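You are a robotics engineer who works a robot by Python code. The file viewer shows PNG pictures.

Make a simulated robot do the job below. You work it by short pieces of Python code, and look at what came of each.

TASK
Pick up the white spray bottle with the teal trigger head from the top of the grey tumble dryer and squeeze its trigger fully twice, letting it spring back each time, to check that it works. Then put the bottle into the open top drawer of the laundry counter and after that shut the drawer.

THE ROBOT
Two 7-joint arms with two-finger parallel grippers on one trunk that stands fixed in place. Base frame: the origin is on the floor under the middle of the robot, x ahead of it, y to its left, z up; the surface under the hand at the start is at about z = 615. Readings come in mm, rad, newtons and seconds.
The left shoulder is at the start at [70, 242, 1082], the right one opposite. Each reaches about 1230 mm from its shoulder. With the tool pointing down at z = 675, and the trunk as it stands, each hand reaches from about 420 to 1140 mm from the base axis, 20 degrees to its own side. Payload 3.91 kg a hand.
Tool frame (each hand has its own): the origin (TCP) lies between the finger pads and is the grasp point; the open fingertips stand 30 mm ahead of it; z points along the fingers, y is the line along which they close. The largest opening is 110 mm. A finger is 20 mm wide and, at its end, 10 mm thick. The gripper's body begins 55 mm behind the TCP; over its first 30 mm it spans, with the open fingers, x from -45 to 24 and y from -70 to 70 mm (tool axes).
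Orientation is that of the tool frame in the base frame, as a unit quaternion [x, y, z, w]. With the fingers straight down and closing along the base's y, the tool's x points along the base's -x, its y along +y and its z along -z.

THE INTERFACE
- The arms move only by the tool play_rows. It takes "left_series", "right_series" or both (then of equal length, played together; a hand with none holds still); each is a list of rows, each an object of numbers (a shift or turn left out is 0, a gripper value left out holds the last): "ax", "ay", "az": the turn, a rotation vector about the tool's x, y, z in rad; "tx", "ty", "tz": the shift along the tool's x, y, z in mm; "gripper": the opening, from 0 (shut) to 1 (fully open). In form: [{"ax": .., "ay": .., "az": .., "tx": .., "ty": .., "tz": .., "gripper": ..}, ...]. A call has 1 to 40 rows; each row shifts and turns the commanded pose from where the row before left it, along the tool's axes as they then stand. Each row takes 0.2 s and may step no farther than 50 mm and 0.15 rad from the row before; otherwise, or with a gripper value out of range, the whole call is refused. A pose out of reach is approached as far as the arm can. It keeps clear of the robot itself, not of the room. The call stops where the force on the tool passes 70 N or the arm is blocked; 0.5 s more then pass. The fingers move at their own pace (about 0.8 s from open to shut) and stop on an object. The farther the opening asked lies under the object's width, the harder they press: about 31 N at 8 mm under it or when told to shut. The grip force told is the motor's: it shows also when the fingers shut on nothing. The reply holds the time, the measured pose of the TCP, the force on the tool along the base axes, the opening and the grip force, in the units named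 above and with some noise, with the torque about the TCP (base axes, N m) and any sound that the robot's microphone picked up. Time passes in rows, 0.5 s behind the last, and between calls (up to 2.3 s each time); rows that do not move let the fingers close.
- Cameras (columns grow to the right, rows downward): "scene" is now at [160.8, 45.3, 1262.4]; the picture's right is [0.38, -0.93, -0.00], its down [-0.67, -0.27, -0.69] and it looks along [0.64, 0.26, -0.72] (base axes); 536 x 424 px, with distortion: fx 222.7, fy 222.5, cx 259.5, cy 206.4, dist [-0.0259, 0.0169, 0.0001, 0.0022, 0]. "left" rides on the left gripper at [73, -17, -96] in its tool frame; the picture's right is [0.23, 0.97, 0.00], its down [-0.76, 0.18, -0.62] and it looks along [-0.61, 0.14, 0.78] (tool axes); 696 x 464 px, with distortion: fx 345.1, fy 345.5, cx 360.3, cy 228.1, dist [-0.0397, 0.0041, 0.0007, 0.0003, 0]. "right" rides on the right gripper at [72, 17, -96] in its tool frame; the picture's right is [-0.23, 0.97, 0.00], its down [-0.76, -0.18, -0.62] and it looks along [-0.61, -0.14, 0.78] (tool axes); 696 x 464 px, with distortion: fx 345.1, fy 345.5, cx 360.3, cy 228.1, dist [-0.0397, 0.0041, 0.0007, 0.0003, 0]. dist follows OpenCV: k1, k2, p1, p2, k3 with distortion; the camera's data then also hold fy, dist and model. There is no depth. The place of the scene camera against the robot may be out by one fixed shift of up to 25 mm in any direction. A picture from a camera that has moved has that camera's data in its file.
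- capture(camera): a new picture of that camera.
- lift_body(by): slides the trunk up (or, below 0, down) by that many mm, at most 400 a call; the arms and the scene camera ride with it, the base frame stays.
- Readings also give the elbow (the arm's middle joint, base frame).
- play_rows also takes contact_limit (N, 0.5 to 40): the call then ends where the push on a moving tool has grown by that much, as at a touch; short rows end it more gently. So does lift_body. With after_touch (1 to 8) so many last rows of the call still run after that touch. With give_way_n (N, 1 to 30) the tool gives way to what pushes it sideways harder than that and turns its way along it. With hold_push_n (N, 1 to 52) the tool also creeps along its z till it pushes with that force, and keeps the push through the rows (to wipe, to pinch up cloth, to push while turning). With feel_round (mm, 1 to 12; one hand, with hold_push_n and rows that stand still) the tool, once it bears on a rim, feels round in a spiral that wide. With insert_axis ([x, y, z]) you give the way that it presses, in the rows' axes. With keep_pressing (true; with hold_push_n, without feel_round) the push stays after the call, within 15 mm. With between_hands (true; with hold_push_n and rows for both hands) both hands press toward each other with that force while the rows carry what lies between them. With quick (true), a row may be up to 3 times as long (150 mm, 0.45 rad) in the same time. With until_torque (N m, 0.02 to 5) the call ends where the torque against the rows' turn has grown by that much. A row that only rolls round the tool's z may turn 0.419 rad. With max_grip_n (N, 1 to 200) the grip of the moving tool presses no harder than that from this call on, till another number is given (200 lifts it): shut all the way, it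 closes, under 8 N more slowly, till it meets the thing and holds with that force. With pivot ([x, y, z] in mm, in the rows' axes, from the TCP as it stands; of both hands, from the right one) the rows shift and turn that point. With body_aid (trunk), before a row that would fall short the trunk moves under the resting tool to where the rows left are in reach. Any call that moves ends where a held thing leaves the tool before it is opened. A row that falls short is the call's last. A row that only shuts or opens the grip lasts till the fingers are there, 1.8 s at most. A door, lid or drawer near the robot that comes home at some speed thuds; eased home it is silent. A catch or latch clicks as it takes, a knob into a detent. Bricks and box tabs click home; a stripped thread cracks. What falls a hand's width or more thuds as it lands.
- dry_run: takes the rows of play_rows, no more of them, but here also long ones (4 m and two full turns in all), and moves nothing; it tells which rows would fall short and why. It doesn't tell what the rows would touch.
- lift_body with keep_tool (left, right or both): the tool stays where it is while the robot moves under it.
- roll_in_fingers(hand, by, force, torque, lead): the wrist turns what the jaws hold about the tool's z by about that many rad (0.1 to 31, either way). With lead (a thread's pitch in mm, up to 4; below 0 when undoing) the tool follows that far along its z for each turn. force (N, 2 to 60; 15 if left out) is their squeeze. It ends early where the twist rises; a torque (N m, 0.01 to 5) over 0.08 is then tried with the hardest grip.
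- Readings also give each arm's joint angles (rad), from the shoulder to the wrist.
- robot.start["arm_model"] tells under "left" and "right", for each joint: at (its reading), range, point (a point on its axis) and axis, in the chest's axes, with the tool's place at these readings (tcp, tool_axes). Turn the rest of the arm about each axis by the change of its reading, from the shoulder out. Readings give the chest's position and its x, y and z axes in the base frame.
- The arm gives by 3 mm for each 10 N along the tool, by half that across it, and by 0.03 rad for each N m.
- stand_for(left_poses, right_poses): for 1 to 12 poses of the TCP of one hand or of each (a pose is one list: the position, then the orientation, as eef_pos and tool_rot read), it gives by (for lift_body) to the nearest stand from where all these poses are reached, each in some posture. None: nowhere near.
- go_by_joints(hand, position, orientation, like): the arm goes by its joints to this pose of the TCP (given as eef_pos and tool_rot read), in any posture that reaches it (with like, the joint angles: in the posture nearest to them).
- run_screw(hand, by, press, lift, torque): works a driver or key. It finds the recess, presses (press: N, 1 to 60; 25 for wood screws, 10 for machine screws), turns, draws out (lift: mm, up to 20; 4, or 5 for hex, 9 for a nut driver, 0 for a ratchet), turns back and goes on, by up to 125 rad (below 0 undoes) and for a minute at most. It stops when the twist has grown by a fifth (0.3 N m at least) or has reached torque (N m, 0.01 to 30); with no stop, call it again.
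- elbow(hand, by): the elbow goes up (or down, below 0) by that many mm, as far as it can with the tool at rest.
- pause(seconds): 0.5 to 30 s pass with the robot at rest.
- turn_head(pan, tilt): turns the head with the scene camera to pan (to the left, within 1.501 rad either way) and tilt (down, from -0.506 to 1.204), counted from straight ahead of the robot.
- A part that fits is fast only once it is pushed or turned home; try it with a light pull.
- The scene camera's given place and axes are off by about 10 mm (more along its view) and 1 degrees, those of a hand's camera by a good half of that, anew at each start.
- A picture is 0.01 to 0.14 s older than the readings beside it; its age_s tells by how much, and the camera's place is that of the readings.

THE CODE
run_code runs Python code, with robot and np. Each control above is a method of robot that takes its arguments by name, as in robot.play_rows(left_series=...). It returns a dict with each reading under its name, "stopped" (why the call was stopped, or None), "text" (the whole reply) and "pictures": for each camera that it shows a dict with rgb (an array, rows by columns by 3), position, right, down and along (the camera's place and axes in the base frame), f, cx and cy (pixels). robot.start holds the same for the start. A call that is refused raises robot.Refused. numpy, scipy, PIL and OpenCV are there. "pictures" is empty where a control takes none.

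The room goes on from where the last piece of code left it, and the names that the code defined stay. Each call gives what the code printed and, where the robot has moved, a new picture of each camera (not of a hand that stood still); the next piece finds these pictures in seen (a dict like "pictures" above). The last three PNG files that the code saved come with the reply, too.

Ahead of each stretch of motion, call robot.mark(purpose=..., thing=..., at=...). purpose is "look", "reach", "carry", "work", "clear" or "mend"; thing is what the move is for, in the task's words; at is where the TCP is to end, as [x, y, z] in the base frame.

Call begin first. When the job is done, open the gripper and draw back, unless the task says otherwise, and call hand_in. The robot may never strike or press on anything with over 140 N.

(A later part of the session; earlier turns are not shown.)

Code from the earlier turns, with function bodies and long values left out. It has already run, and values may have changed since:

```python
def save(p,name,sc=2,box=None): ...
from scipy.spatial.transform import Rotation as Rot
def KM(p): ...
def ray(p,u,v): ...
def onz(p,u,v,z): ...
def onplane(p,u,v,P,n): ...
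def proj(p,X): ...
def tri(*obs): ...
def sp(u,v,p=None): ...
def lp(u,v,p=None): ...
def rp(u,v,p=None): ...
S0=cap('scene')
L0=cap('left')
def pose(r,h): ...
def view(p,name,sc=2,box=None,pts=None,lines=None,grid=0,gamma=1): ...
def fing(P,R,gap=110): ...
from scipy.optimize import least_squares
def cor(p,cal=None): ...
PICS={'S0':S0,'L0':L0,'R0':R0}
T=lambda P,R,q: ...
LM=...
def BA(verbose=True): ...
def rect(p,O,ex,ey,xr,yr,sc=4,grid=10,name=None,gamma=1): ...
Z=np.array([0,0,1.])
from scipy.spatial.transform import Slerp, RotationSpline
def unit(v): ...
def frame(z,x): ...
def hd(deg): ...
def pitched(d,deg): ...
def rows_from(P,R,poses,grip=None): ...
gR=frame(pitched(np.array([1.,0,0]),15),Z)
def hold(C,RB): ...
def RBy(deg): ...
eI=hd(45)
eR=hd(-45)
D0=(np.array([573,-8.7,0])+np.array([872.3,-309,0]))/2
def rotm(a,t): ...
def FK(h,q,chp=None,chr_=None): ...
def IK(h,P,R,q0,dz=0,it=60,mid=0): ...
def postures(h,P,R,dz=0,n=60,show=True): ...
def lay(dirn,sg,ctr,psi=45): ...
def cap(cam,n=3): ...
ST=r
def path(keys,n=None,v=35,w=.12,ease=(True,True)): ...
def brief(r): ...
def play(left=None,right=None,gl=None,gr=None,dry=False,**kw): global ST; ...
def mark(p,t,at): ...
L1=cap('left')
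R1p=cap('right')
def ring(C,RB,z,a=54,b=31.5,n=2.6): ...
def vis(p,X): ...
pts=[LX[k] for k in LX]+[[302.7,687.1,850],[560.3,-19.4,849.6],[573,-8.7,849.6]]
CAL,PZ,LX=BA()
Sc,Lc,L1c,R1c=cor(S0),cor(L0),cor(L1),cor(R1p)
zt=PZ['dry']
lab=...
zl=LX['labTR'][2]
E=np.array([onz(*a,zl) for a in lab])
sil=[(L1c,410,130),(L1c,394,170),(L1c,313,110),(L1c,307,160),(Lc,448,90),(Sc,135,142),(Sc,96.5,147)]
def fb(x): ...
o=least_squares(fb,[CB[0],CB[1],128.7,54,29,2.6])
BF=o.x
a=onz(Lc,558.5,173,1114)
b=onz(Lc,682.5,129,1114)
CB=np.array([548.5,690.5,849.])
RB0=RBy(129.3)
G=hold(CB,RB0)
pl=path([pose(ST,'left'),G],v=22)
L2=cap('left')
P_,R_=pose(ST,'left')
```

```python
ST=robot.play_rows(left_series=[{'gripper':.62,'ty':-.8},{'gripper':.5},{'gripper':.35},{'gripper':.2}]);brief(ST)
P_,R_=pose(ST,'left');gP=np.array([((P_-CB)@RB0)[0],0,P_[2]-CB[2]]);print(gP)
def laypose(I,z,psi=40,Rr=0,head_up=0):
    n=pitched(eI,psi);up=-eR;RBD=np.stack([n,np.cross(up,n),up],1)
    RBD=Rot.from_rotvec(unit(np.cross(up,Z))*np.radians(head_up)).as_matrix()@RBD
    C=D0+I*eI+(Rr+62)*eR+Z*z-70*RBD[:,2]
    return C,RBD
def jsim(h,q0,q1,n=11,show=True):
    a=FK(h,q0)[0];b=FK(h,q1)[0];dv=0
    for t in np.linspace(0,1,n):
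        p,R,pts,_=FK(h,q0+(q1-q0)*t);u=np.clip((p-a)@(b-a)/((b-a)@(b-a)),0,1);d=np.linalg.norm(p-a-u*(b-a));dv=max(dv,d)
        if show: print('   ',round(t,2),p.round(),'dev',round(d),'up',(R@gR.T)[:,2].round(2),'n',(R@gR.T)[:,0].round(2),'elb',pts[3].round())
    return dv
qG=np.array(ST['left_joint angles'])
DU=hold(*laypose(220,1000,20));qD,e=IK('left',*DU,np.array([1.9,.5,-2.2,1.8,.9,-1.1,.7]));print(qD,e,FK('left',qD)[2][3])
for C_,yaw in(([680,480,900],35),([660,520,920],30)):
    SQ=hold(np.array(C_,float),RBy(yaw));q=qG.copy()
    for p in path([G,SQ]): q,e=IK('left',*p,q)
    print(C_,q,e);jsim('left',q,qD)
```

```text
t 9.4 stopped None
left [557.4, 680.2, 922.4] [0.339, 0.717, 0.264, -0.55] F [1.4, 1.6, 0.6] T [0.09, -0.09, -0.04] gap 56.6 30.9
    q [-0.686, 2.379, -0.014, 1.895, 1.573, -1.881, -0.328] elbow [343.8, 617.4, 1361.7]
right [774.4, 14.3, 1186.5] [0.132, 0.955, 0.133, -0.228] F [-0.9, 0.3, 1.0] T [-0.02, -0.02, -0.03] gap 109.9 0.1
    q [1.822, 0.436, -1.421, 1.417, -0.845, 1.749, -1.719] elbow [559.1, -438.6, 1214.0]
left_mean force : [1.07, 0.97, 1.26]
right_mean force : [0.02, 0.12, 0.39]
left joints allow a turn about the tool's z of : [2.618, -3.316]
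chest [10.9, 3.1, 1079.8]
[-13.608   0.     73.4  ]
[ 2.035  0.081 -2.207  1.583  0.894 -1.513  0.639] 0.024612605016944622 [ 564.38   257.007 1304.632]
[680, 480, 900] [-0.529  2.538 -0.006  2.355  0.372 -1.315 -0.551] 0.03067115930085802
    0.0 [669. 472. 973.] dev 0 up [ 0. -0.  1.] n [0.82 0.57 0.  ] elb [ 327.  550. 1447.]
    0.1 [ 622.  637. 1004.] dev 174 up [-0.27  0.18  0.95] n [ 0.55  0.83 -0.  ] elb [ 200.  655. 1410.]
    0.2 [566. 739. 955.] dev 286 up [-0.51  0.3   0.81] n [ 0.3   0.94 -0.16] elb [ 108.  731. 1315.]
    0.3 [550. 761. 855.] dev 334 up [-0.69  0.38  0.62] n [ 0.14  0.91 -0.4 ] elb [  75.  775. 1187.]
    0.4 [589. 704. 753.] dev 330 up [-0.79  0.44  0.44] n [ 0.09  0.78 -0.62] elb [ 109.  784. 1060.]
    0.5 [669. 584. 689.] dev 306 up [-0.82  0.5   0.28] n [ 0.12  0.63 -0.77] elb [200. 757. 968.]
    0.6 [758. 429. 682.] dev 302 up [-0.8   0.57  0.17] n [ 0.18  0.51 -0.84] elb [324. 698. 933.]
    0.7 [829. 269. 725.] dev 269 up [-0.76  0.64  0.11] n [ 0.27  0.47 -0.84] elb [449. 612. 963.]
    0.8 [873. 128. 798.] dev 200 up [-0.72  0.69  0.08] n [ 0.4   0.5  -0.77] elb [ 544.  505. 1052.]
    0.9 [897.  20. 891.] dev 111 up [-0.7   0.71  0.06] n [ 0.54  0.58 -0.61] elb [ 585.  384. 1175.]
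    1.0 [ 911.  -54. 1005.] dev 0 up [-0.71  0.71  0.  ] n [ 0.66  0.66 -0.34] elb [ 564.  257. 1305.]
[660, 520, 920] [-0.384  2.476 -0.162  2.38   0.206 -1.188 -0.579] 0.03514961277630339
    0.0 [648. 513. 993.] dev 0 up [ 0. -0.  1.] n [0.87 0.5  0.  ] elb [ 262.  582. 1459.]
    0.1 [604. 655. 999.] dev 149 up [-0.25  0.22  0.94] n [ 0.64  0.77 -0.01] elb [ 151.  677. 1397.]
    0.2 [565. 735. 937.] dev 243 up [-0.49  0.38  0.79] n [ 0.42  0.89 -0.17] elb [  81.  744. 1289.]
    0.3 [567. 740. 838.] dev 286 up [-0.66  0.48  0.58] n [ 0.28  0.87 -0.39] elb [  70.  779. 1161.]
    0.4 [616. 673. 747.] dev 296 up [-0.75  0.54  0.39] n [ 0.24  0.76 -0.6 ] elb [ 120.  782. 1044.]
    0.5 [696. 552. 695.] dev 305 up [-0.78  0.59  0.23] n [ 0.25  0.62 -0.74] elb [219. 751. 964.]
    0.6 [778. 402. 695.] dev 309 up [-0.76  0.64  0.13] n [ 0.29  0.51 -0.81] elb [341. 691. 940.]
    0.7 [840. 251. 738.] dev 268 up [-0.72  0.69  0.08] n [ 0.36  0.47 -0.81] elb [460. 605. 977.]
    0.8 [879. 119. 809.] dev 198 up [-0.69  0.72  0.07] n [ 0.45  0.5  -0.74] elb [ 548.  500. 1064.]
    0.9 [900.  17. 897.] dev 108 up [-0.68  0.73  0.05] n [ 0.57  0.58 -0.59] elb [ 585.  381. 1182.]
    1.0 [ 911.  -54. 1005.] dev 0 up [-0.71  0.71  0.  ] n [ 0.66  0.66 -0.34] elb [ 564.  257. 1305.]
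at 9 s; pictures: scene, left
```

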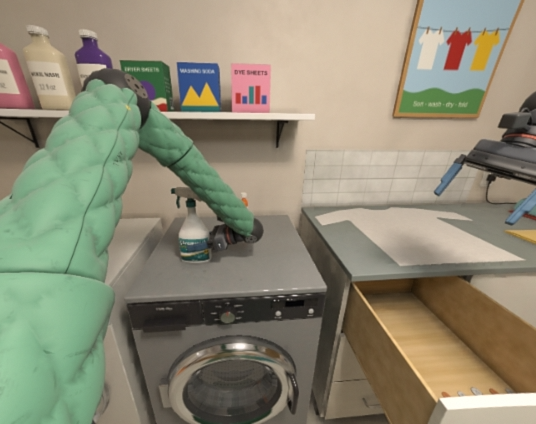

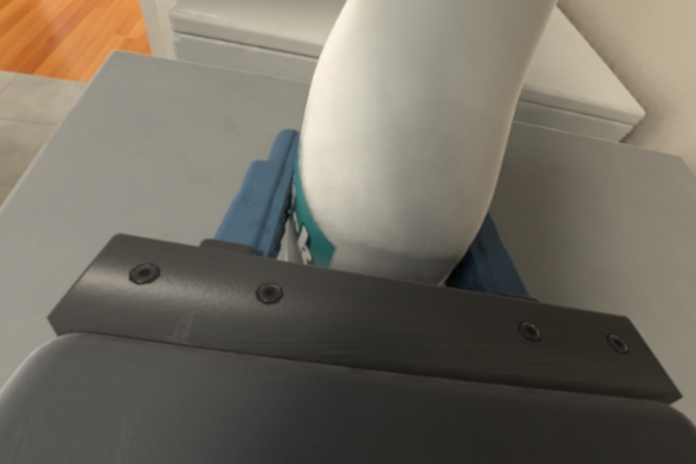

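```python
for CL_,yl in(([565,665,970],115),([600,620,970],85)):
  LF=hold(np.array(CL_,float),RBy(yl));q=qG.copy()
  for p in path([G,LF]): q,e=IK('left',*p,q)
  print('lift',q,e)
  for C_,yaw,q1 in(([665,517,950],33,.8),([665,540,950],30,.4)):
    SQ=hold(np.array(C_,float),RBy(yaw))
    qS,e=IK('left',*SQ,np.array([q1,1.3,-q1,2.4,.1,-1.3,-1.8]));print(C_,qS,e);jsim('left',q,qS,7)
    qq=qS.copy()
    for p in path([SQ,DU]): qq,e=IK('left',*p,qq)
    print('  then',qq,e,FK('left',qq)[2][3])
```

```text
lift [-0.482  2.457 -0.026  1.996  1.446 -1.868 -0.536] 0.018210210640370934
[665, 517, 950] [ 0.776  1.431 -0.753  2.373  0.221 -1.5   -1.684] 0.23828325939418418
    0.0 [ 571.  653. 1043.] dev 0 up [ 0. -0.  1.] n [-0.42  0.91  0.  ] elb [ 297.  586. 1435.]
    0.17 [ 531.  715. 1043.] dev 74 up [0.01 0.12 0.99] n [-0.31  0.95 -0.11] elb [ 200.  655. 1410.]
    0.33 [ 510.  743. 1019.] dev 111 up [0.05 0.21 0.98] n [-0.13  0.97 -0.2 ] elb [ 123.  711. 1351.]
    0.5 [519. 735. 987.] dev 112 up [0.1  0.26 0.96] n [ 0.1   0.96 -0.27] elb [  77.  752. 1269.]
    0.67 [556. 691. 968.] dev 86 up [0.13 0.24 0.96] n [ 0.36  0.89 -0.27] elb [  69.  777. 1178.]
    0.83 [607. 614. 977.] dev 61 up [0.11 0.15 0.98] n [ 0.63  0.75 -0.19] elb [  98.  784. 1094.]
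    1.0 [ 653.  510. 1023.] dev 0 up [-0.  0.  1.] n [0.84 0.54 0.  ] elb [ 160.  775. 1029.]
  then [ 0.972  0.002 -0.801  1.583 -0.484 -1.777 -0.495] 0.0310376628289098 [531.688 217.824 798.168]
[665, 540, 950] [ 0.35   1.462 -0.321  2.357  0.236 -1.377 -1.723] 0.14046935088185214
    0.0 [ 571.  653. 1043.] dev 0 up [ 0. -0.  1.] n [-0.42  0.91  0.  ] elb [ 297.  586. 1435.]
    0.17 [ 554.  693. 1029.] dev 46 up [0.03 0.14 0.99] n [-0.25  0.96 -0.13] elb [ 225.  651. 1403.]
    0.33 [ 552.  708. 1006.] dev 70 up [0.09 0.23 0.97] n [-0.04  0.97 -0.23] elb [ 164.  705. 1349.]
    0.5 [565. 698. 985.] dev 74 up [0.14 0.26 0.95] n [ 0.21  0.93 -0.29] elb [ 120.  746. 1278.]
    0.67 [592. 663. 976.] dev 70 up [0.16 0.23 0.96] n [ 0.47  0.84 -0.28] elb [  98.  772. 1196.]
    0.83 [625. 607. 987.] dev 50 up [0.12 0.13 0.98] n [ 0.7   0.69 -0.18] elb [ 101.  784. 1110.]
    1.0 [ 653.  533. 1023.] dev 0 up [-0.  0.  1.] n [0.87 0.5  0.  ] elb [ 128.  780. 1028.]
  then [ 0.875 -0.106 -0.651  1.583 -0.65  -1.693 -0.629] 0.03157431028306418 [500.32  163.401 761.354]
lift [-0.414  2.496 -0.031  2.19   1.091 -1.643 -0.619] 0.025253094767104023
[665, 517, 950] [ 0.776  1.431 -0.753  2.373  0.221 -1.5   -1.684] 0.23828325939418418
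    0.0 [ 599.  606. 1043.] dev 0 up [ 0. -0.  1.] n [0.09 1.   0.  ] elb [ 278.  569. 1462.]
    0.17 [ 563.  665. 1053.] dev 69 up [0.02 0.06 1.  ] n [ 0.13  0.99 -0.06] elb [ 184.  643. 1429.]
    0.33 [ 542.  695. 1039.] dev 105 up [0.05 0.12 0.99] n [ 0.22  0.97 -0.13] elb [ 111.  704. 1365.]
    0.5 [ 543.  693. 1014.] dev 107 up [0.08 0.15 0.99] n [ 0.36  0.92 -0.17] elb [  69.  748. 1279.]
    0.67 [568. 660. 994.] dev 79 up [0.09 0.15 0.98] n [ 0.52  0.84 -0.18] elb [  64.  775. 1184.]
    0.83 [610. 597. 995.] dev 46 up [0.07 0.1  0.99] n [ 0.69  0.71 -0.12] elb [  96.  784. 1097.]
    1.0 [ 653.  510. 1023.] dev 0 up [-0.  0.  1.] n [0.84 0.54 0.  ] elb [ 160.  775. 1029.]
  then [ 0.972  0.002 -0.801  1.583 -0.484 -1.777 -0.495] 0.0310376628289098 [531.688 217.824 798.168]
[665, 540, 950] [ 0.35   1.462 -0.321  2.357  0.236 -1.377 -1.723] 0.14046935088185214
    0.0 [ 599.  606. 1043.] dev 0 up [ 0. -0.  1.] n [0.09 1.   0.  ] elb [ 278.  569. 1462.]
    0.17 [ 586.  640. 1039.] dev 36 up [0.05 0.08 1.  ] n [ 0.19  0.98 -0.09] elb [ 210.  640. 1424.]
    0.33 [ 581.  655. 1026.] dev 54 up [0.09 0.13 0.99] n [ 0.32  0.93 -0.16] elb [ 153.  698. 1365.]
    0.5 [ 587.  651. 1012.] dev 56 up [0.12 0.15 0.98] n [ 0.47  0.86 -0.19] elb [ 114.  742. 1289.]
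    0.67 [ 603.  628. 1003.] dev 46 up [0.12 0.13 0.98] n [ 0.62  0.76 -0.18] elb [  95.  771. 1203.]
    0.83 [ 627.  588. 1005.] dev 33 up [0.08 0.08 0.99] n [ 0.76  0.64 -0.11] elb [ 100.  784. 1113.]
    1.0 [ 653.  533. 1023.] dev 0 up [-0.  0.  1.] n [0.87 0.5  0.  ] elb [ 128.  780. 1028.]
  then [ 0.875 -0.106 -0.651  1.583 -0.65  -1.693 -0.629] 0.03157431028306418 [500.32  163.401 761.354]
at 9 s; pictures: none, as the robot has not moved
```

```python
BP=np.concatenate([ring(np.zeros(3),np.eye(3),z,54,29)[::4] for z in(0,105)]+[[[64,8,262],[64,-8,248],[-40,11,225],[-40,-11,225],[-28,0,264]]])
def bpts(P,R):
    RB=R@gR.T;return P+(BP-gP)@RB.T
def jstat(q0,q1):
    zs=[];ez=[];ti=[]
    for t in np.linspace(0,1,15):
        p,R,pts,_=FK('left',q0+(q1-q0)*t);zs.append(bpts(p,R)[:,2].min());ez.append(pts[3,2]);ti.append(p[2])
    return 'dev %d bottle low %d tcp sink %d elbow low %d'%(jsim('left',q0,q1,15,False),min(zs),min(ti[0],ti[-1])-min(ti),min(ez))
LF=hold(np.array([605,610,980.]),RBy(80));qL=qG.copy()
for p in path([G,LF]): qL,e=IK('left',*p,qL)
for C_,yaw,q1 in(([665,517,970],33,.8),([665,490,970],33,1.2),([665,470,970],35,1.5),([670,440,970],38,1.8)):
    SQ=hold(np.array(C_,float),RBy(yaw))
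    qS,e=IK('left',*SQ,np.array([q1,1.3,-q1,2.4,.1,-1.3,-1.8]));print(C_,qS.round(2),jstat(qL,qS))
    for zD in(1000,1060):
        DU=hold(*laypose(220,zD,30));qD,e=IK('left',*DU,np.array([1.9,.5,-2.2,1.8,.9,-1.1,.7]));print('     ',zD,qD.round(2),jstat(qS,qD))
DD=hold(*laypose(290,660,40));q=qD
for p in path([DU,DD],8): q,e=IK('left',*p,q);print(q.round(2),round(e,1),FK('left',q)[2][3].round())
```

```text
[665, 517, 970] [ 0.81  1.43 -0.74  2.37  0.26 -1.51 -1.71] dev 109 bottle low 928 tcp sink 31 elbow low 1031
      1000 [ 2.03  0.12 -2.15  1.57  1.01 -1.43  0.6 ] dev 101 bottle low 848 tcp sink 79 elbow low 977
      1060 [ 2.1   0.13 -2.13  1.56  1.07 -1.44  0.54] dev 110 bottle low 872 tcp sink 88 elbow low 981
[665, 490, 970] [ 1.2   1.41 -1.15  2.39  0.26 -1.57 -1.65] dev 158 bottle low 906 tcp sink 52 elbow low 1052
      1000 [ 2.03  0.12 -2.15  1.57  1.01 -1.43  0.6 ] dev 76 bottle low 876 tcp sink 50 elbow low 1038
      1060 [ 2.1   0.13 -2.13  1.56  1.07 -1.44  0.54] dev 84 bottle low 901 tcp sink 57 elbow low 1040
[665, 470, 970] [ 1.49  1.37 -1.46  2.4   0.27 -1.65 -1.59] dev 193 bottle low 882 tcp sink 74 elbow low 1067
      1000 [ 2.03  0.12 -2.15  1.57  1.01 -1.43  0.6 ] dev 64 bottle low 899 tcp sink 27 elbow low 1074
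      1060 [ 2.1   0.13 -2.13  1.56  1.07 -1.44  0.54] dev 70 bottle low 924 tcp sink 34 elbow low 1074
[670, 440, 970] [ 1.76  1.27 -1.75  2.39  0.31 -1.76 -1.48] dev 221 bottle low 847 tcp sink 105 elbow low 1072
      1000 [ 2.03  0.12 -2.15  1.57  1.01 -1.43  0.6 ] dev 58 bottle low 924 tcp sink 6 elbow low 1110
      1060 [ 2.1   0.13 -2.13  1.56  1.07 -1.44  0.54] dev 61 bottle low 947 tcp sink 12 elbow low 1110
[ 2.08  0.13 -2.13  1.56  1.06 -1.43  0.55] 0.2 [ 552.  285. 1328.]
[ 2.04  0.14 -2.15  1.56  1.03 -1.41  0.58] 0.0 [ 562.  285. 1307.]
[ 1.97  0.13 -2.18  1.55  0.99 -1.37  0.63] 0.0 [ 577.  285. 1271.]
[ 1.87  0.13 -2.22  1.5   0.94 -1.32  0.68] 0.0 [ 593.  284. 1218.]
[ 1.76  0.12 -2.26  1.44  0.88 -1.25  0.72] 0.0 [ 605.  279. 1162.]
[ 1.69  0.11 -2.28  1.37  0.85 -1.2   0.74] 0.0 [ 610.  275. 1121.]
[ 1.64  0.1  -2.29  1.33  0.83 -1.17  0.75] 0.0 [ 612.  271. 1096.]
[ 1.63  0.1  -2.29  1.31  0.83 -1.16  0.75] 0.1 [ 612.  270. 1087.]
at 9 s; pictures: none, as the robot has not moved
```

```python
g0=pose(ST,'left')
LF=hold(np.array([605,600,1000.]),RBy(85))
pl=path([g0,(g0[0]+45*Z+np.array([3,-4,0]),g0[1]),LF],v=25,w=.1)
if play(pl,dry=True):
    mark('carry','white spray bottle',LF[0]);play(pl)
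qL=np.array(ST['left_joint angles'])
for C_,yaw,q1 in(([665,500,990],33,1.0),([665,490,990],33,1.15)):
    SQ=hold(np.array(C_,float),RBy(yaw))
    qS,e=IK('left',*SQ,np.array([q1,1.3,-q1,2.4,.1,-1.3,-1.8]));print(C_,qS.round(2),jstat(qL,qS),'|',jstat(qS,qD))
```

```text
every row is in reach
t 12.7 stopped None
left [602.8, 586.8, 1074.0] [0.586, 0.537, 0.445, -0.412] F [-1.4, -0.4, -8.3] T [-0.08, 0.01, 0.02] gap 56.6 31.2
    q [-0.356, 2.396, 0.075, 2.211, 1.084, -1.785, -0.717] elbow [242.8, 605.0, 1443.1]
right [774.5, 14.4, 1186.4] [0.132, 0.955, 0.133, -0.228] F [-0.5, 0.1, -0.4] T [-0.02, 0.01, -0.03] gap 109.9 0.0
    q [1.822, 0.436, -1.421, 1.415, -0.845, 1.749, -1.719] elbow [558.1, -437.5, 1214.0]
left joints allow a turn about the tool's z of : [2.269, -3.84]
chest [10.6, 3.1, 1079.5]
[665, 500, 990] [ 1.04  1.41 -0.93  2.38  0.29 -1.56 -1.72] dev 128 bottle low 939 tcp sink 40 elbow low 1042 | dev 90 bottle low 903 tcp sink 77 elbow low 1017
[665, 490, 990] [ 1.18  1.4  -1.08  2.39  0.3  -1.58 -1.69] dev 144 bottle low 930 tcp sink 47 elbow low 1051 | dev 81 bottle low 914 tcp sink 66 elbow low 1038
at 13 s; pictures: scene, left
```

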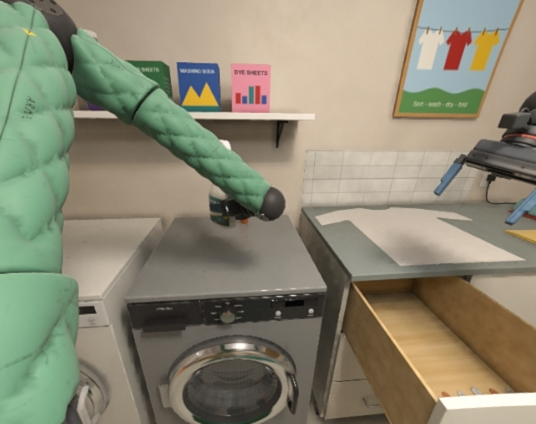

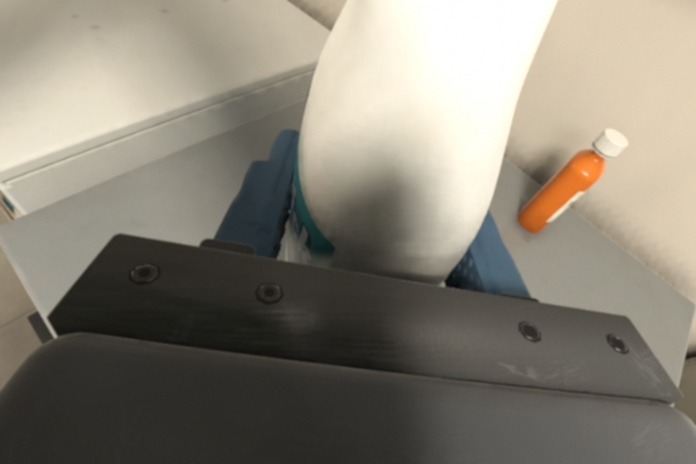

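```python
CS=np.array([665,490,990.]);RBS=RBy(33);SQ=hold(CS,RBS)
sP=np.array([17,-8,200.]);sR=frame([0,1,0],Z);LS=(CS+RBS@sP,RBS@sR);LP=(LS[0]-100*LS[1][:,2],LS[1])
t=robot.dry_run(right_series=rows_from(*pose(ST,'right'),[LP,LS]))['text'];print(t)
postures('right',*LS,n=30)
if t=='every row is in reach':
    mark('carry','white spray bottle',SQ[0])
    ST=robot.go_by_joints(hand='left',position=SQ[0].tolist(),orientation=Rot.from_matrix(SQ[1]).as_quat().tolist(),like=qS.tolist());brief(ST)
    S3=cap('scene');L3=cap('left');view(S3,'a.png',2);view(L3,'b.png',1)
```

```text
every row is in reach
    (False, False) [ 1.33 -0.27 -0.94  1.1   2.28 -1.06  2.12] [574. -69. 981.]
    (False, False) [ 1.8  -0.15 -1.69  1.1  -2.84 -0.92  1.53] [ 587. -126. 1197.]
    (False, True) [ 1.21 -0.38 -0.7   1.1  -1.18  1.22 -0.92] [541. -18. 932.]
    (False, True) [ 2.09 -0.26 -2.17  1.1   0.98  1.11 -1.92] [ 528.  -76. 1319.]
t 18.9 stopped None
left [653.2, 481.9, 1062.7] [0.76, 0.224, 0.584, -0.174] F [-0.5, -0.5, -7.6] T [-0.06, 0.09, 0.02] gap 56.6 30.1
    q [1.143, 1.408, -1.016, 2.41, 0.304, -1.597, -1.707] elbow [185.2, 769.3, 1047.1]
right [775.6, 14.1, 1186.5] [0.132, 0.955, 0.133, -0.229] F [0.1, 0.2, 0.0] T [0.01, -0.01, 0.0] gap 109.9 0.0
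    q [1.826, 0.436, -1.426, 1.414, -0.84, 1.749, -1.723] elbow [560.7, -439.4, 1211.4]
chest [9.6, 3.0, 1080.0]
at 19 s; pictures: scene, left, a.png, b.png
```

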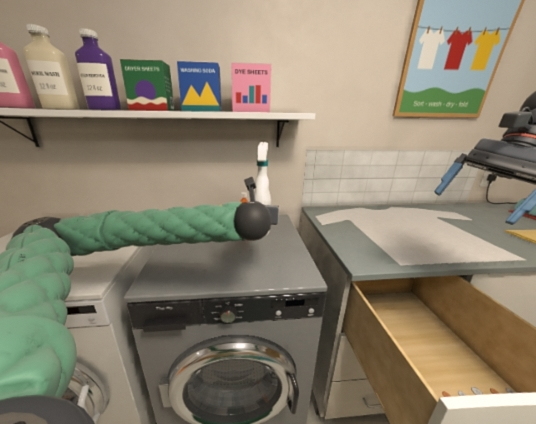

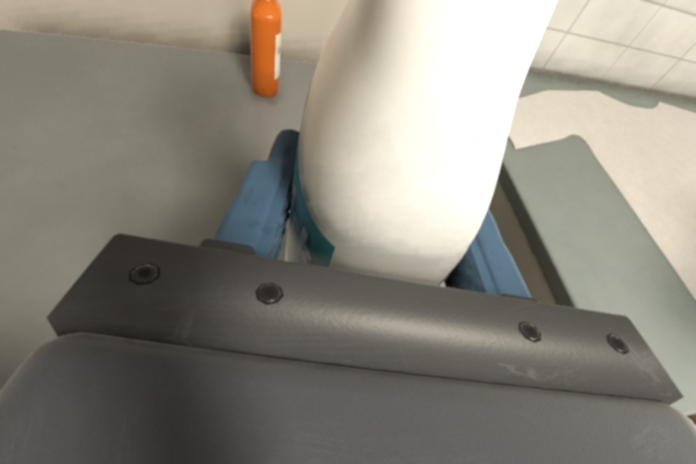

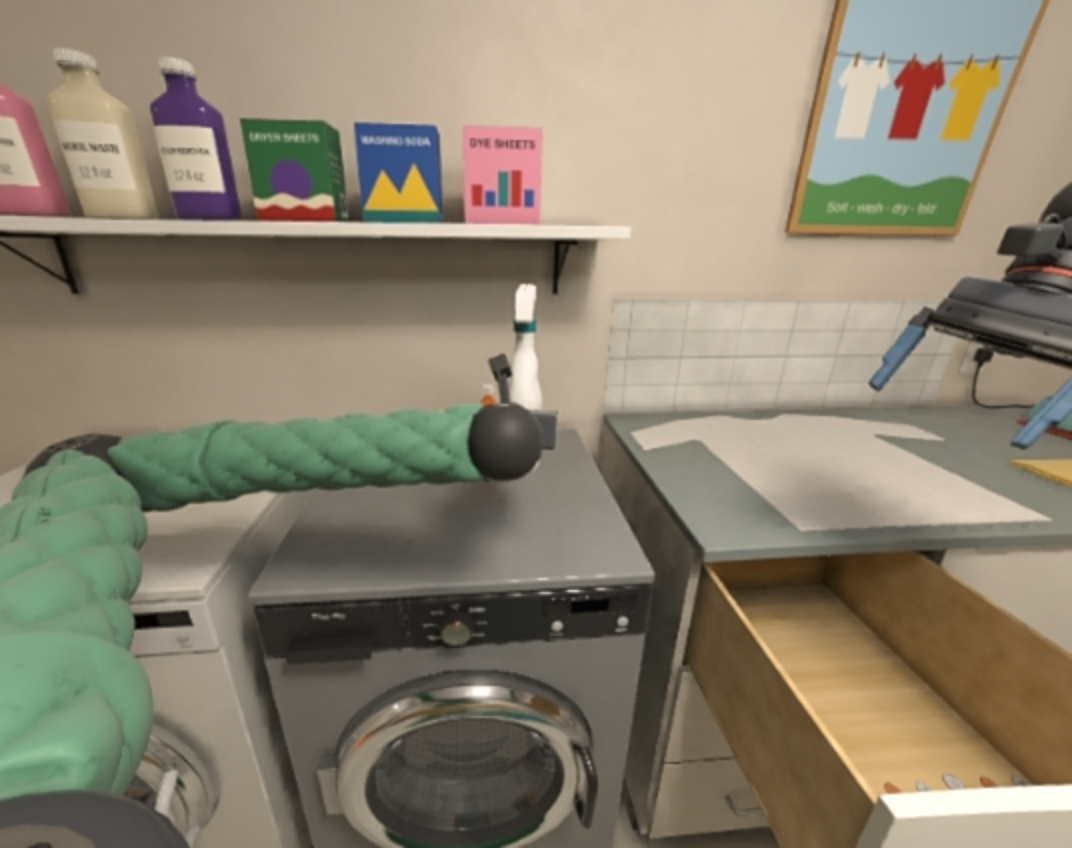

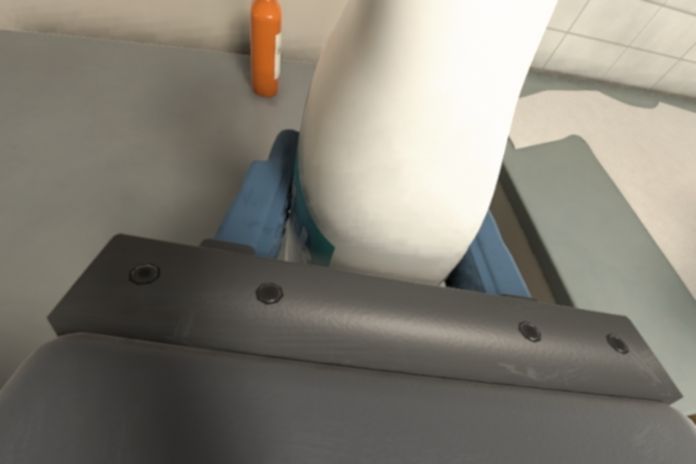

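```python
def bottle(r=None):
    P,R=pose(r or ST,'left');RB=R@gR.T;return P-RB@gP,RB
CS,RBS=bottle()
LS=(CS+RBS@sP,RBS@sR);LP=(LS[0]-60*LS[1][:,2],LS[1])
r0=pose(ST,'right')
Wm=(LS[0]-170*LS[1][:,2]-8*RBS[:,0],Slerp([0,1],Rot.from_matrix([r0[1],LS[1]]))(.8).as_matrix())
pr=path([r0,Wm,LP])
if play(right=pr,dry=True):
    mark('reach','trigger of the spray bottle',LP[0]);play(right=pr,gr=np.linspace(1,.82,len(pr)))
R2=cap('right');S4=cap('scene');CS,RBS=bottle();ST2=ST
rect(cor(R2),CS,RBS[:,0],RBS[:,2],(-70,90),(130,280),sc=7,name='a.png')
view(cor(S4),'b.png',7,(220,120,380,240),lines=fing(*pose(ST,'right'),ST['right_finger_gap'])+[[CS,CS+264*RBS[:,2]]])
```

```text
every row is in reach
t 23.3 stopped None
left [653.3, 482.6, 1063.9] [0.761, 0.223, 0.585, -0.172] F [-0.4, -0.6, -7.6] T [-0.02, 0.1, 0.02] gap 56.6 30.8
    q [1.141, 1.403, -1.018, 2.414, 0.298, -1.602, -1.705] elbow [188.8, 769.5, 1049.1]
right [714.2, 442.0, 1188.5] [-0.335, -0.62, -0.341, 0.622] F [1.0, -0.3, -0.8] T [-0.01, -0.01, -0.01] gap 89.9 0.1
    q [1.517, -0.08, -1.241, 1.173, -0.387, 0.953, -1.239] elbow [604.9, -165.8, 1063.7]
right joints allow a turn about the tool's z of : [4.887, -2.094]
chest [9.5, 5.5, 1080.9]
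at 23 s; pictures: scene, right, a.png, b.png
```

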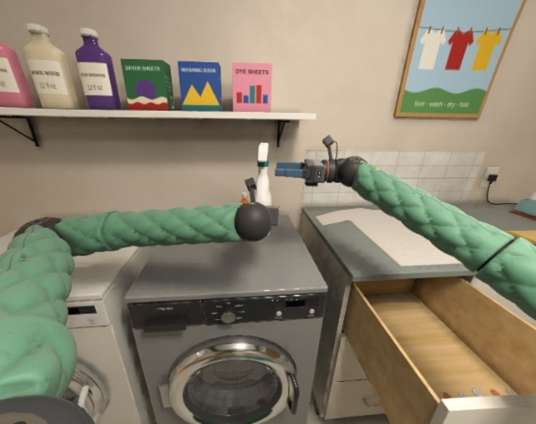

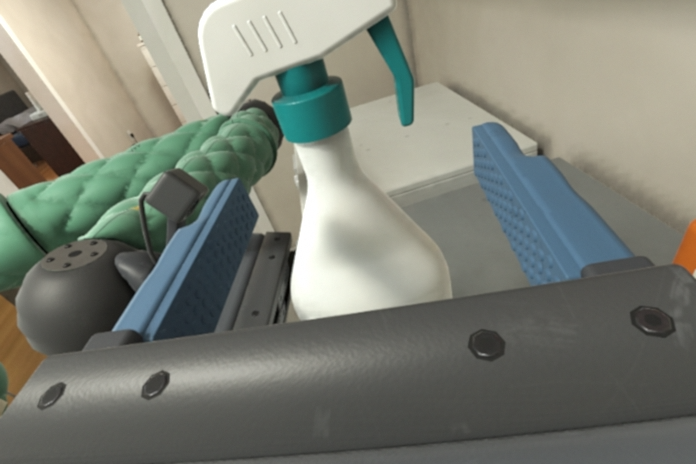

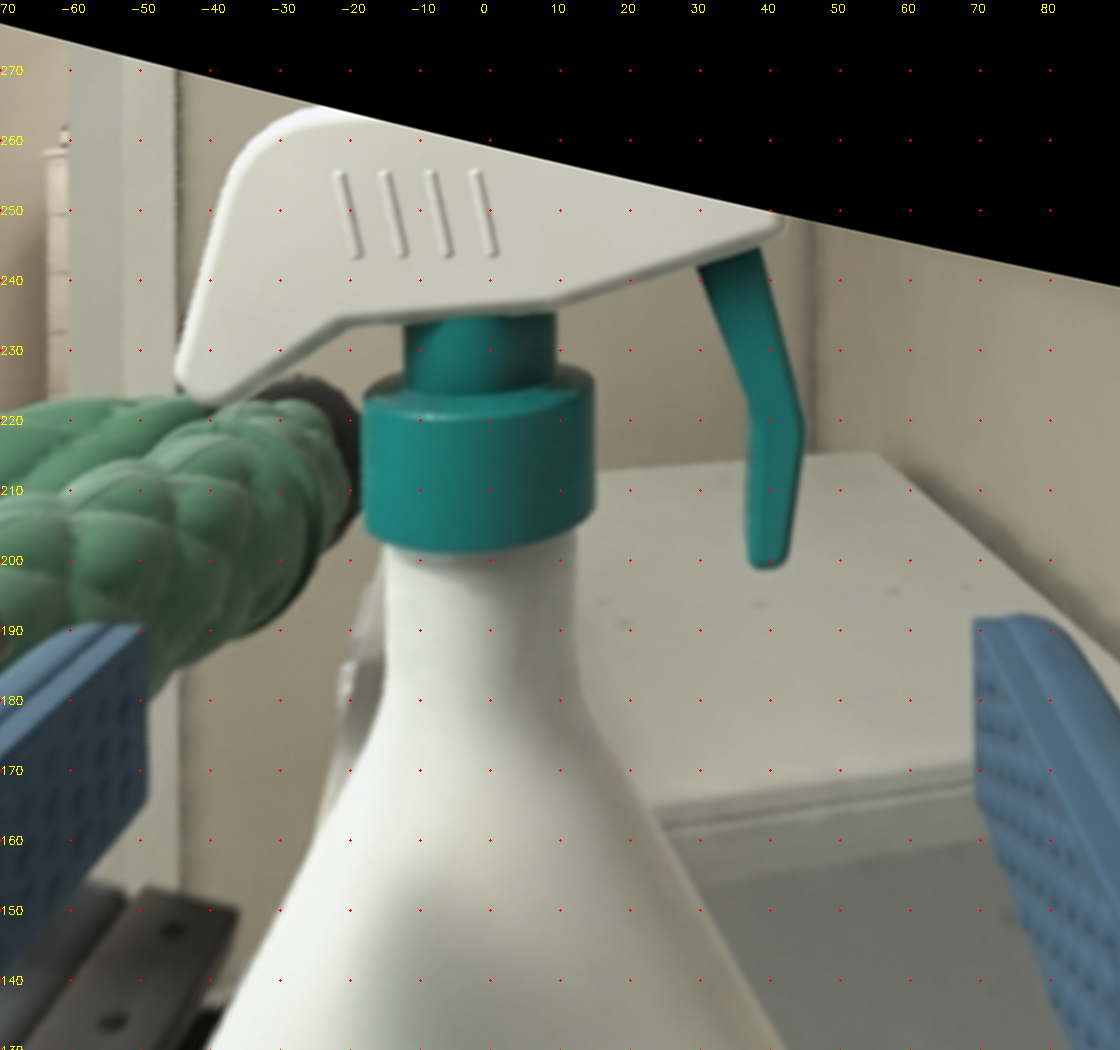

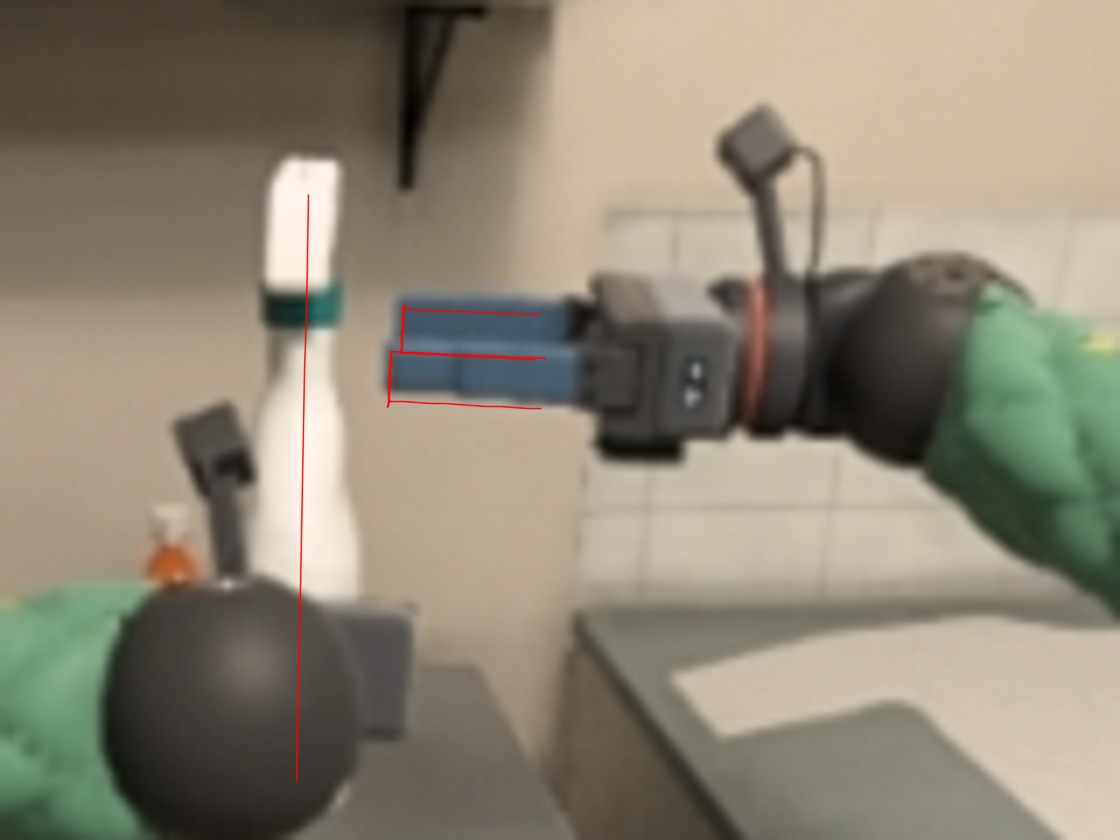

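```python
def sq(x,y=-10,z=201): return (CS+RBS@np.array([x,y,z],float),RBS@sR)
def chk(name='a.png'):
    p=cap('right');C,RB=bottle();P,R=pose(ST,'right');print('tcp in bottle',((P-C)@RB).round(1))
    rect(cor(p),C,RB[:,0],RB[:,2],(-70,90),(140,280),sc=6,name=name);return p
pr=path([pose(ST,'right'),sq(13)],v=18)
mark('reach','trigger of the spray bottle',sq(13)[0]);play(right=pr,gr=np.linspace(.82,72/110,len(pr)))
R3=chk()
```

```text
t 25.4 stopped None
left [653.4, 483.3, 1063.7] [0.762, 0.224, 0.583, -0.172] F [-0.1, 0.4, -8.6] T [-0.05, 0.05, 0.02] gap 56.6 31.0
    q [1.196, 1.407, -1.063, 2.412, 0.312, -1.604, -1.703] elbow [188.5, 772.5, 1051.5]
right [682.2, 487.3, 1192.0] [0.339, 0.622, 0.337, -0.62] F [0.6, -0.4, 0.4] T [-0.02, -0.02, 0.01] gap 71.8 0.0
    q [1.546, -0.141, -1.269, 1.162, -0.377, 0.895, -1.23] elbow [603.5, -128.4, 1078.9]
right joints allow a turn about the tool's z of : [4.887, -2.094]
chest [9.9, 6.5, 1077.5]
tcp in bottle [ 12.4 -12.1 201.8]
at 25 s; pictures: scene, right, a.png
```

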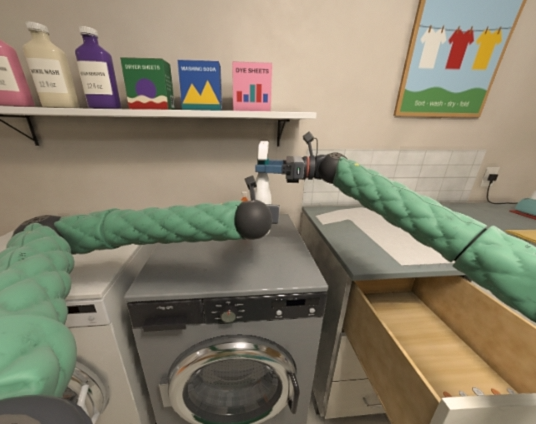

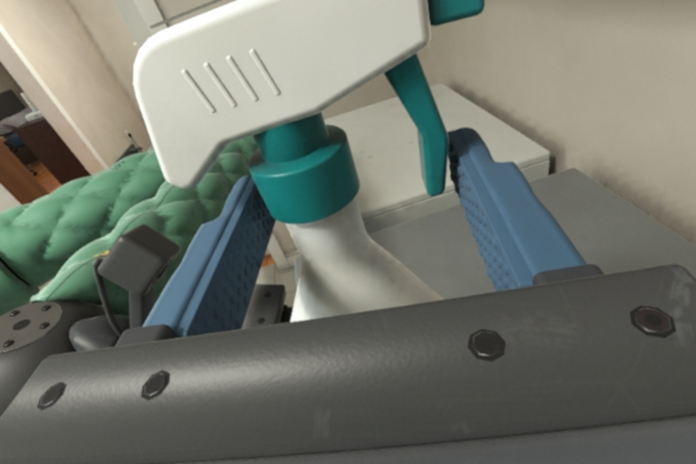

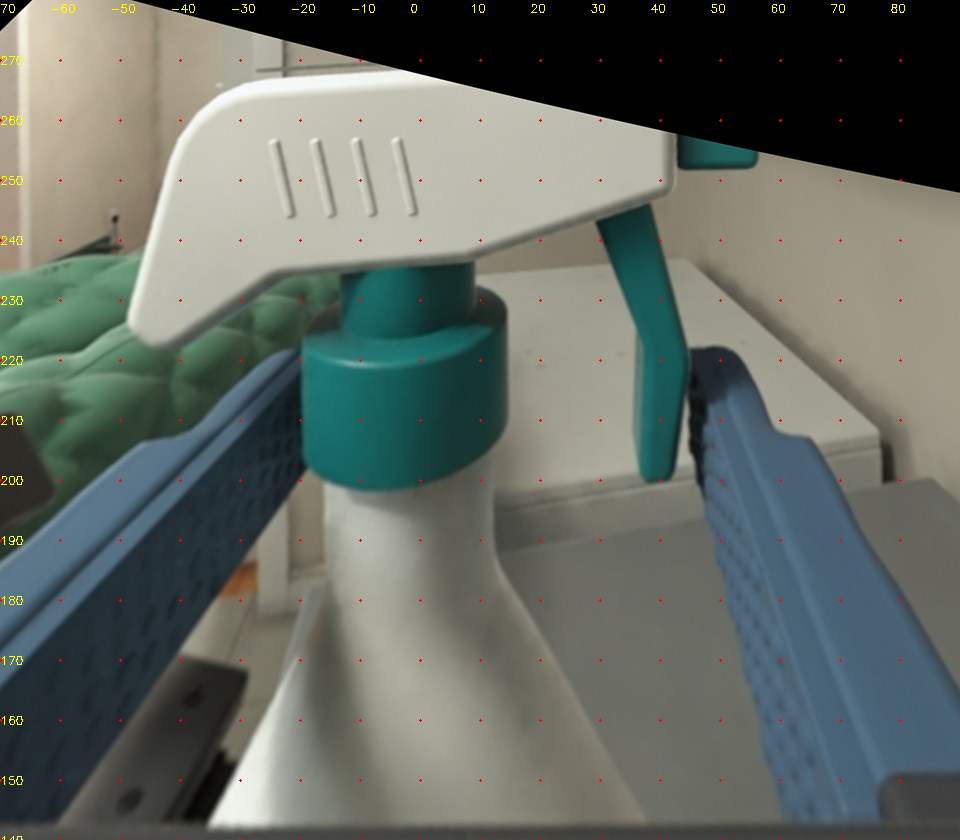

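```python
mark('work','trigger of the spray bottle',sq(4)[0])
ST=robot.play_rows(right_series=[{'gripper':g/110,'ty':t} for g,t in((66,0),(60,-.5),(56,-1),(52,-1.6),(48,-1.7))]);brief(ST)
R4=chk()
```

```text
t 27.0 stopped None
left [653.2, 483.0, 1063.6] [0.76, 0.225, 0.585, -0.174] F [-0.1, -1.1, -7.7] T [0.05, -0.06, -0.05] gap 56.1 30.6
    q [1.194, 1.407, -1.063, 2.414, 0.305, -1.604, -1.702] elbow [186.7, 773.5, 1049.4]
right [678.5, 485.6, 1192.8] [0.34, 0.621, 0.337, -0.62] F [-0.6, 0.8, 0.4] T [-0.07, 0.06, 0.0] gap 50.1 10.0
    q [1.545, -0.134, -1.271, 1.18, -0.377, 0.887, -1.223] elbow [602.1, -137.1, 1073.2]
right joints allow a turn about the tool's z of : [4.887, -2.094]
heard : click
chest [10.0, 6.6, 1077.5]
tcp in bottle [  9.5 -11.5 202.5]
at 27 s; pictures: scene, right, a.png
```

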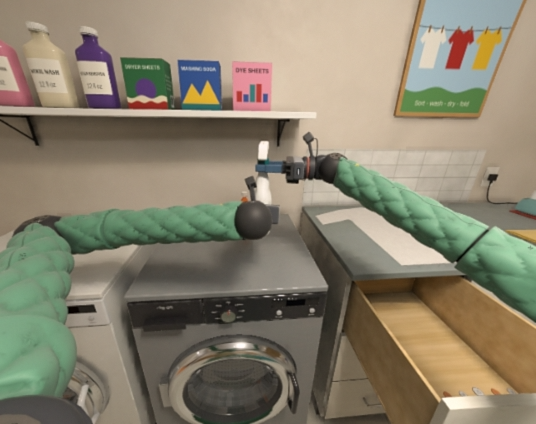

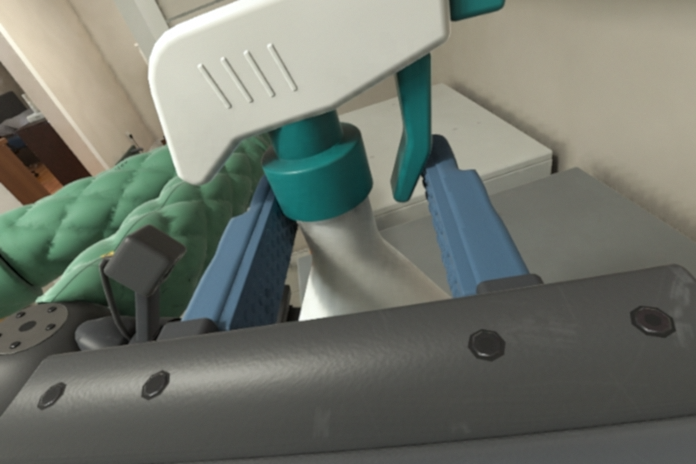

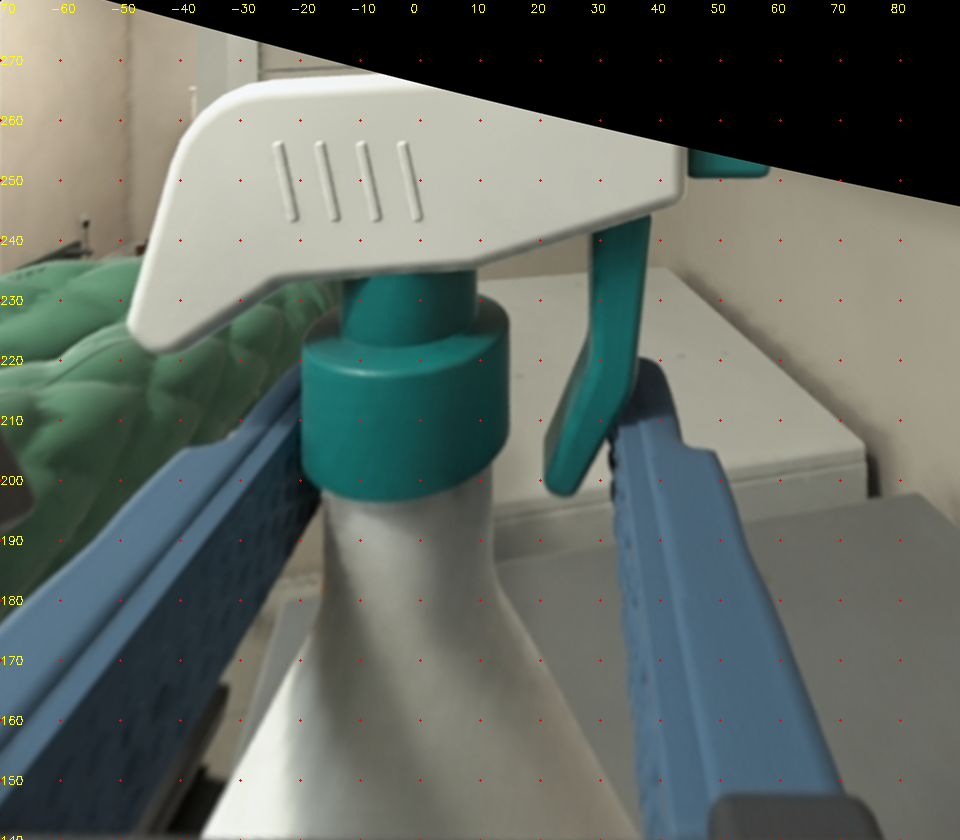

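```python
ST=robot.play_rows(right_series=[{'gripper':g/110,'ty':t} for g,t in((44,-1.2),(40,-.6))]);brief(ST)
R5=chk()
```

```text
t 27.9 stopped None
left [653.6, 483.1, 1064.1] [0.761, 0.225, 0.583, -0.174] F [-0.3, -0.1, -5.8] T [0.05, -0.01, -0.03] gap 56.1 30.2
    q [1.196, 1.405, -1.061, 2.412, 0.314, -1.606, -1.705] elbow [186.7, 773.5, 1049.4]
right [676.6, 485.2, 1192.6] [-0.342, -0.62, -0.335, 0.621] F [0.3, 0.8, -0.3] T [-0.03, 0.11, -0.01] gap 48.9 27.7
    q [1.545, -0.131, -1.272, 1.189, -0.377, 0.88, -1.215] elbow [605.2, -137.1, 1073.0]
right joints allow a turn about the tool's z of : [4.887, -2.094]
chest [10.0, 6.6, 1077.5]
tcp in bottle [  6.7 -10.5 201.9]
at 28 s; pictures: scene, right, a.png
```

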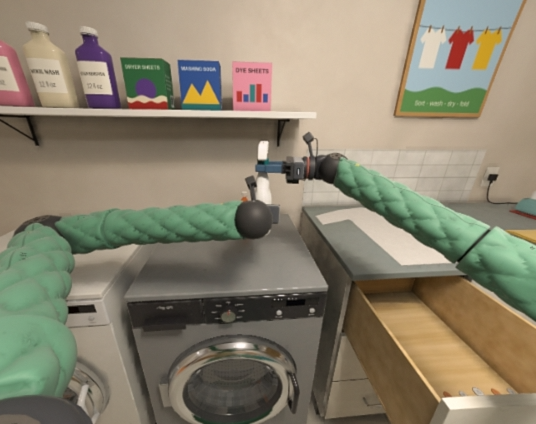

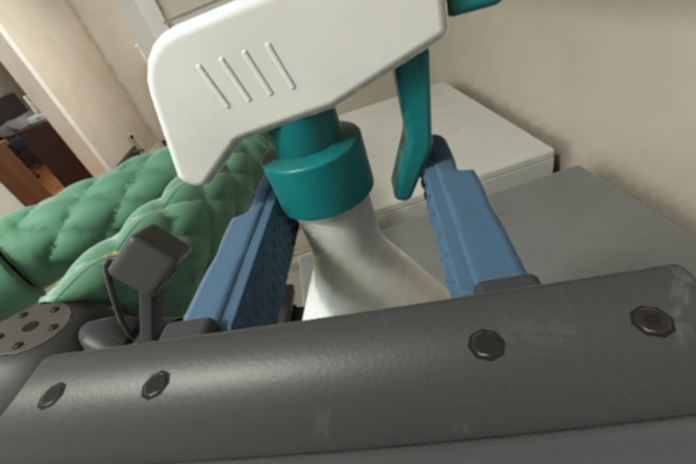

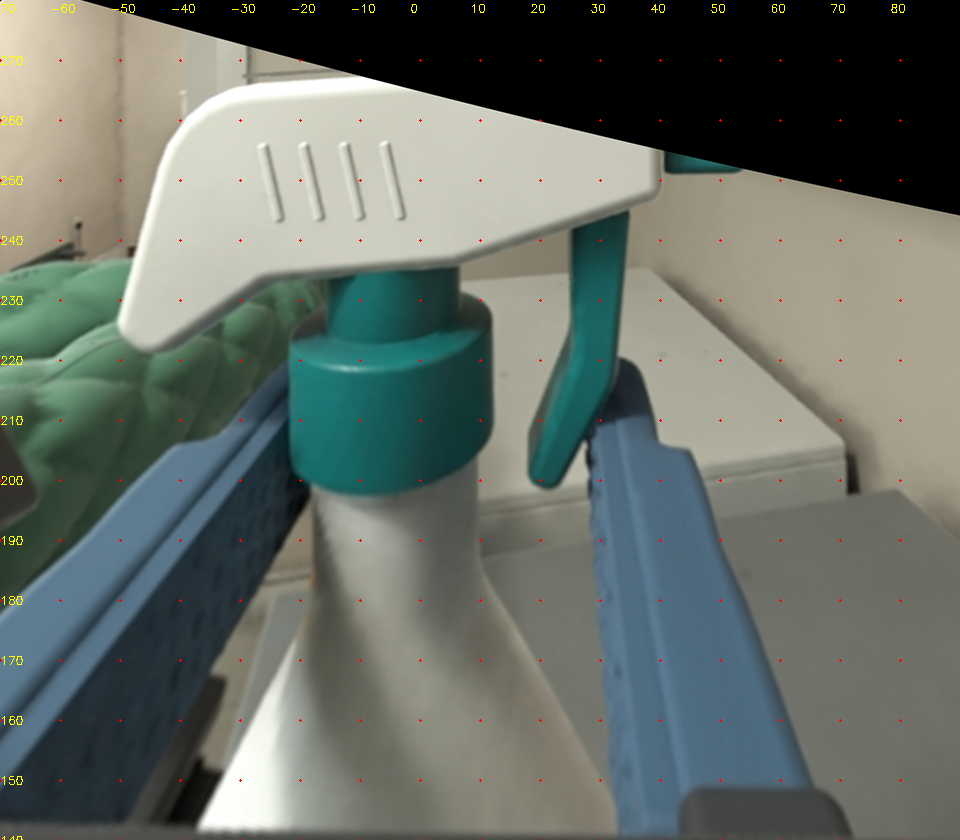

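```python
mark('work','trigger of the spray bottle',sq(12)[0])
ST=robot.play_rows(right_series=[{'gripper':g/110,'ty':t} for g,t in((50,.5),(57,2),(64,2),(70,.5))]);brief(ST)
R6=chk()
```

```text
t 29.8 stopped None
left [653.2, 483.9, 1063.0] [0.763, 0.226, 0.581, -0.172] F [-0.6, -0.9, -8.0] T [-0.05, 0.07, 0.01] gap 56.3 29.8
    q [1.194, 1.407, -1.061, 2.412, 0.316, -1.604, -1.703] elbow [188.6, 770.3, 1048.7]
right [681.0, 485.4, 1193.2] [-0.341, -0.621, -0.337, 0.621] F [0.5, 0.7, -0.1] T [0.0, -0.03, 0.01] gap 70.6 0.1
    q [1.545, -0.138, -1.269, 1.169, -0.377, 0.892, -1.222] elbow [600.9, -132.7, 1075.5]
right joints allow a turn about the tool's z of : [4.887, -2.094]
chest [10.0, 6.7, 1077.5]
tcp in bottle [  9.6 -13.9 203.8]
at 30 s; pictures: scene, right, a.png
```

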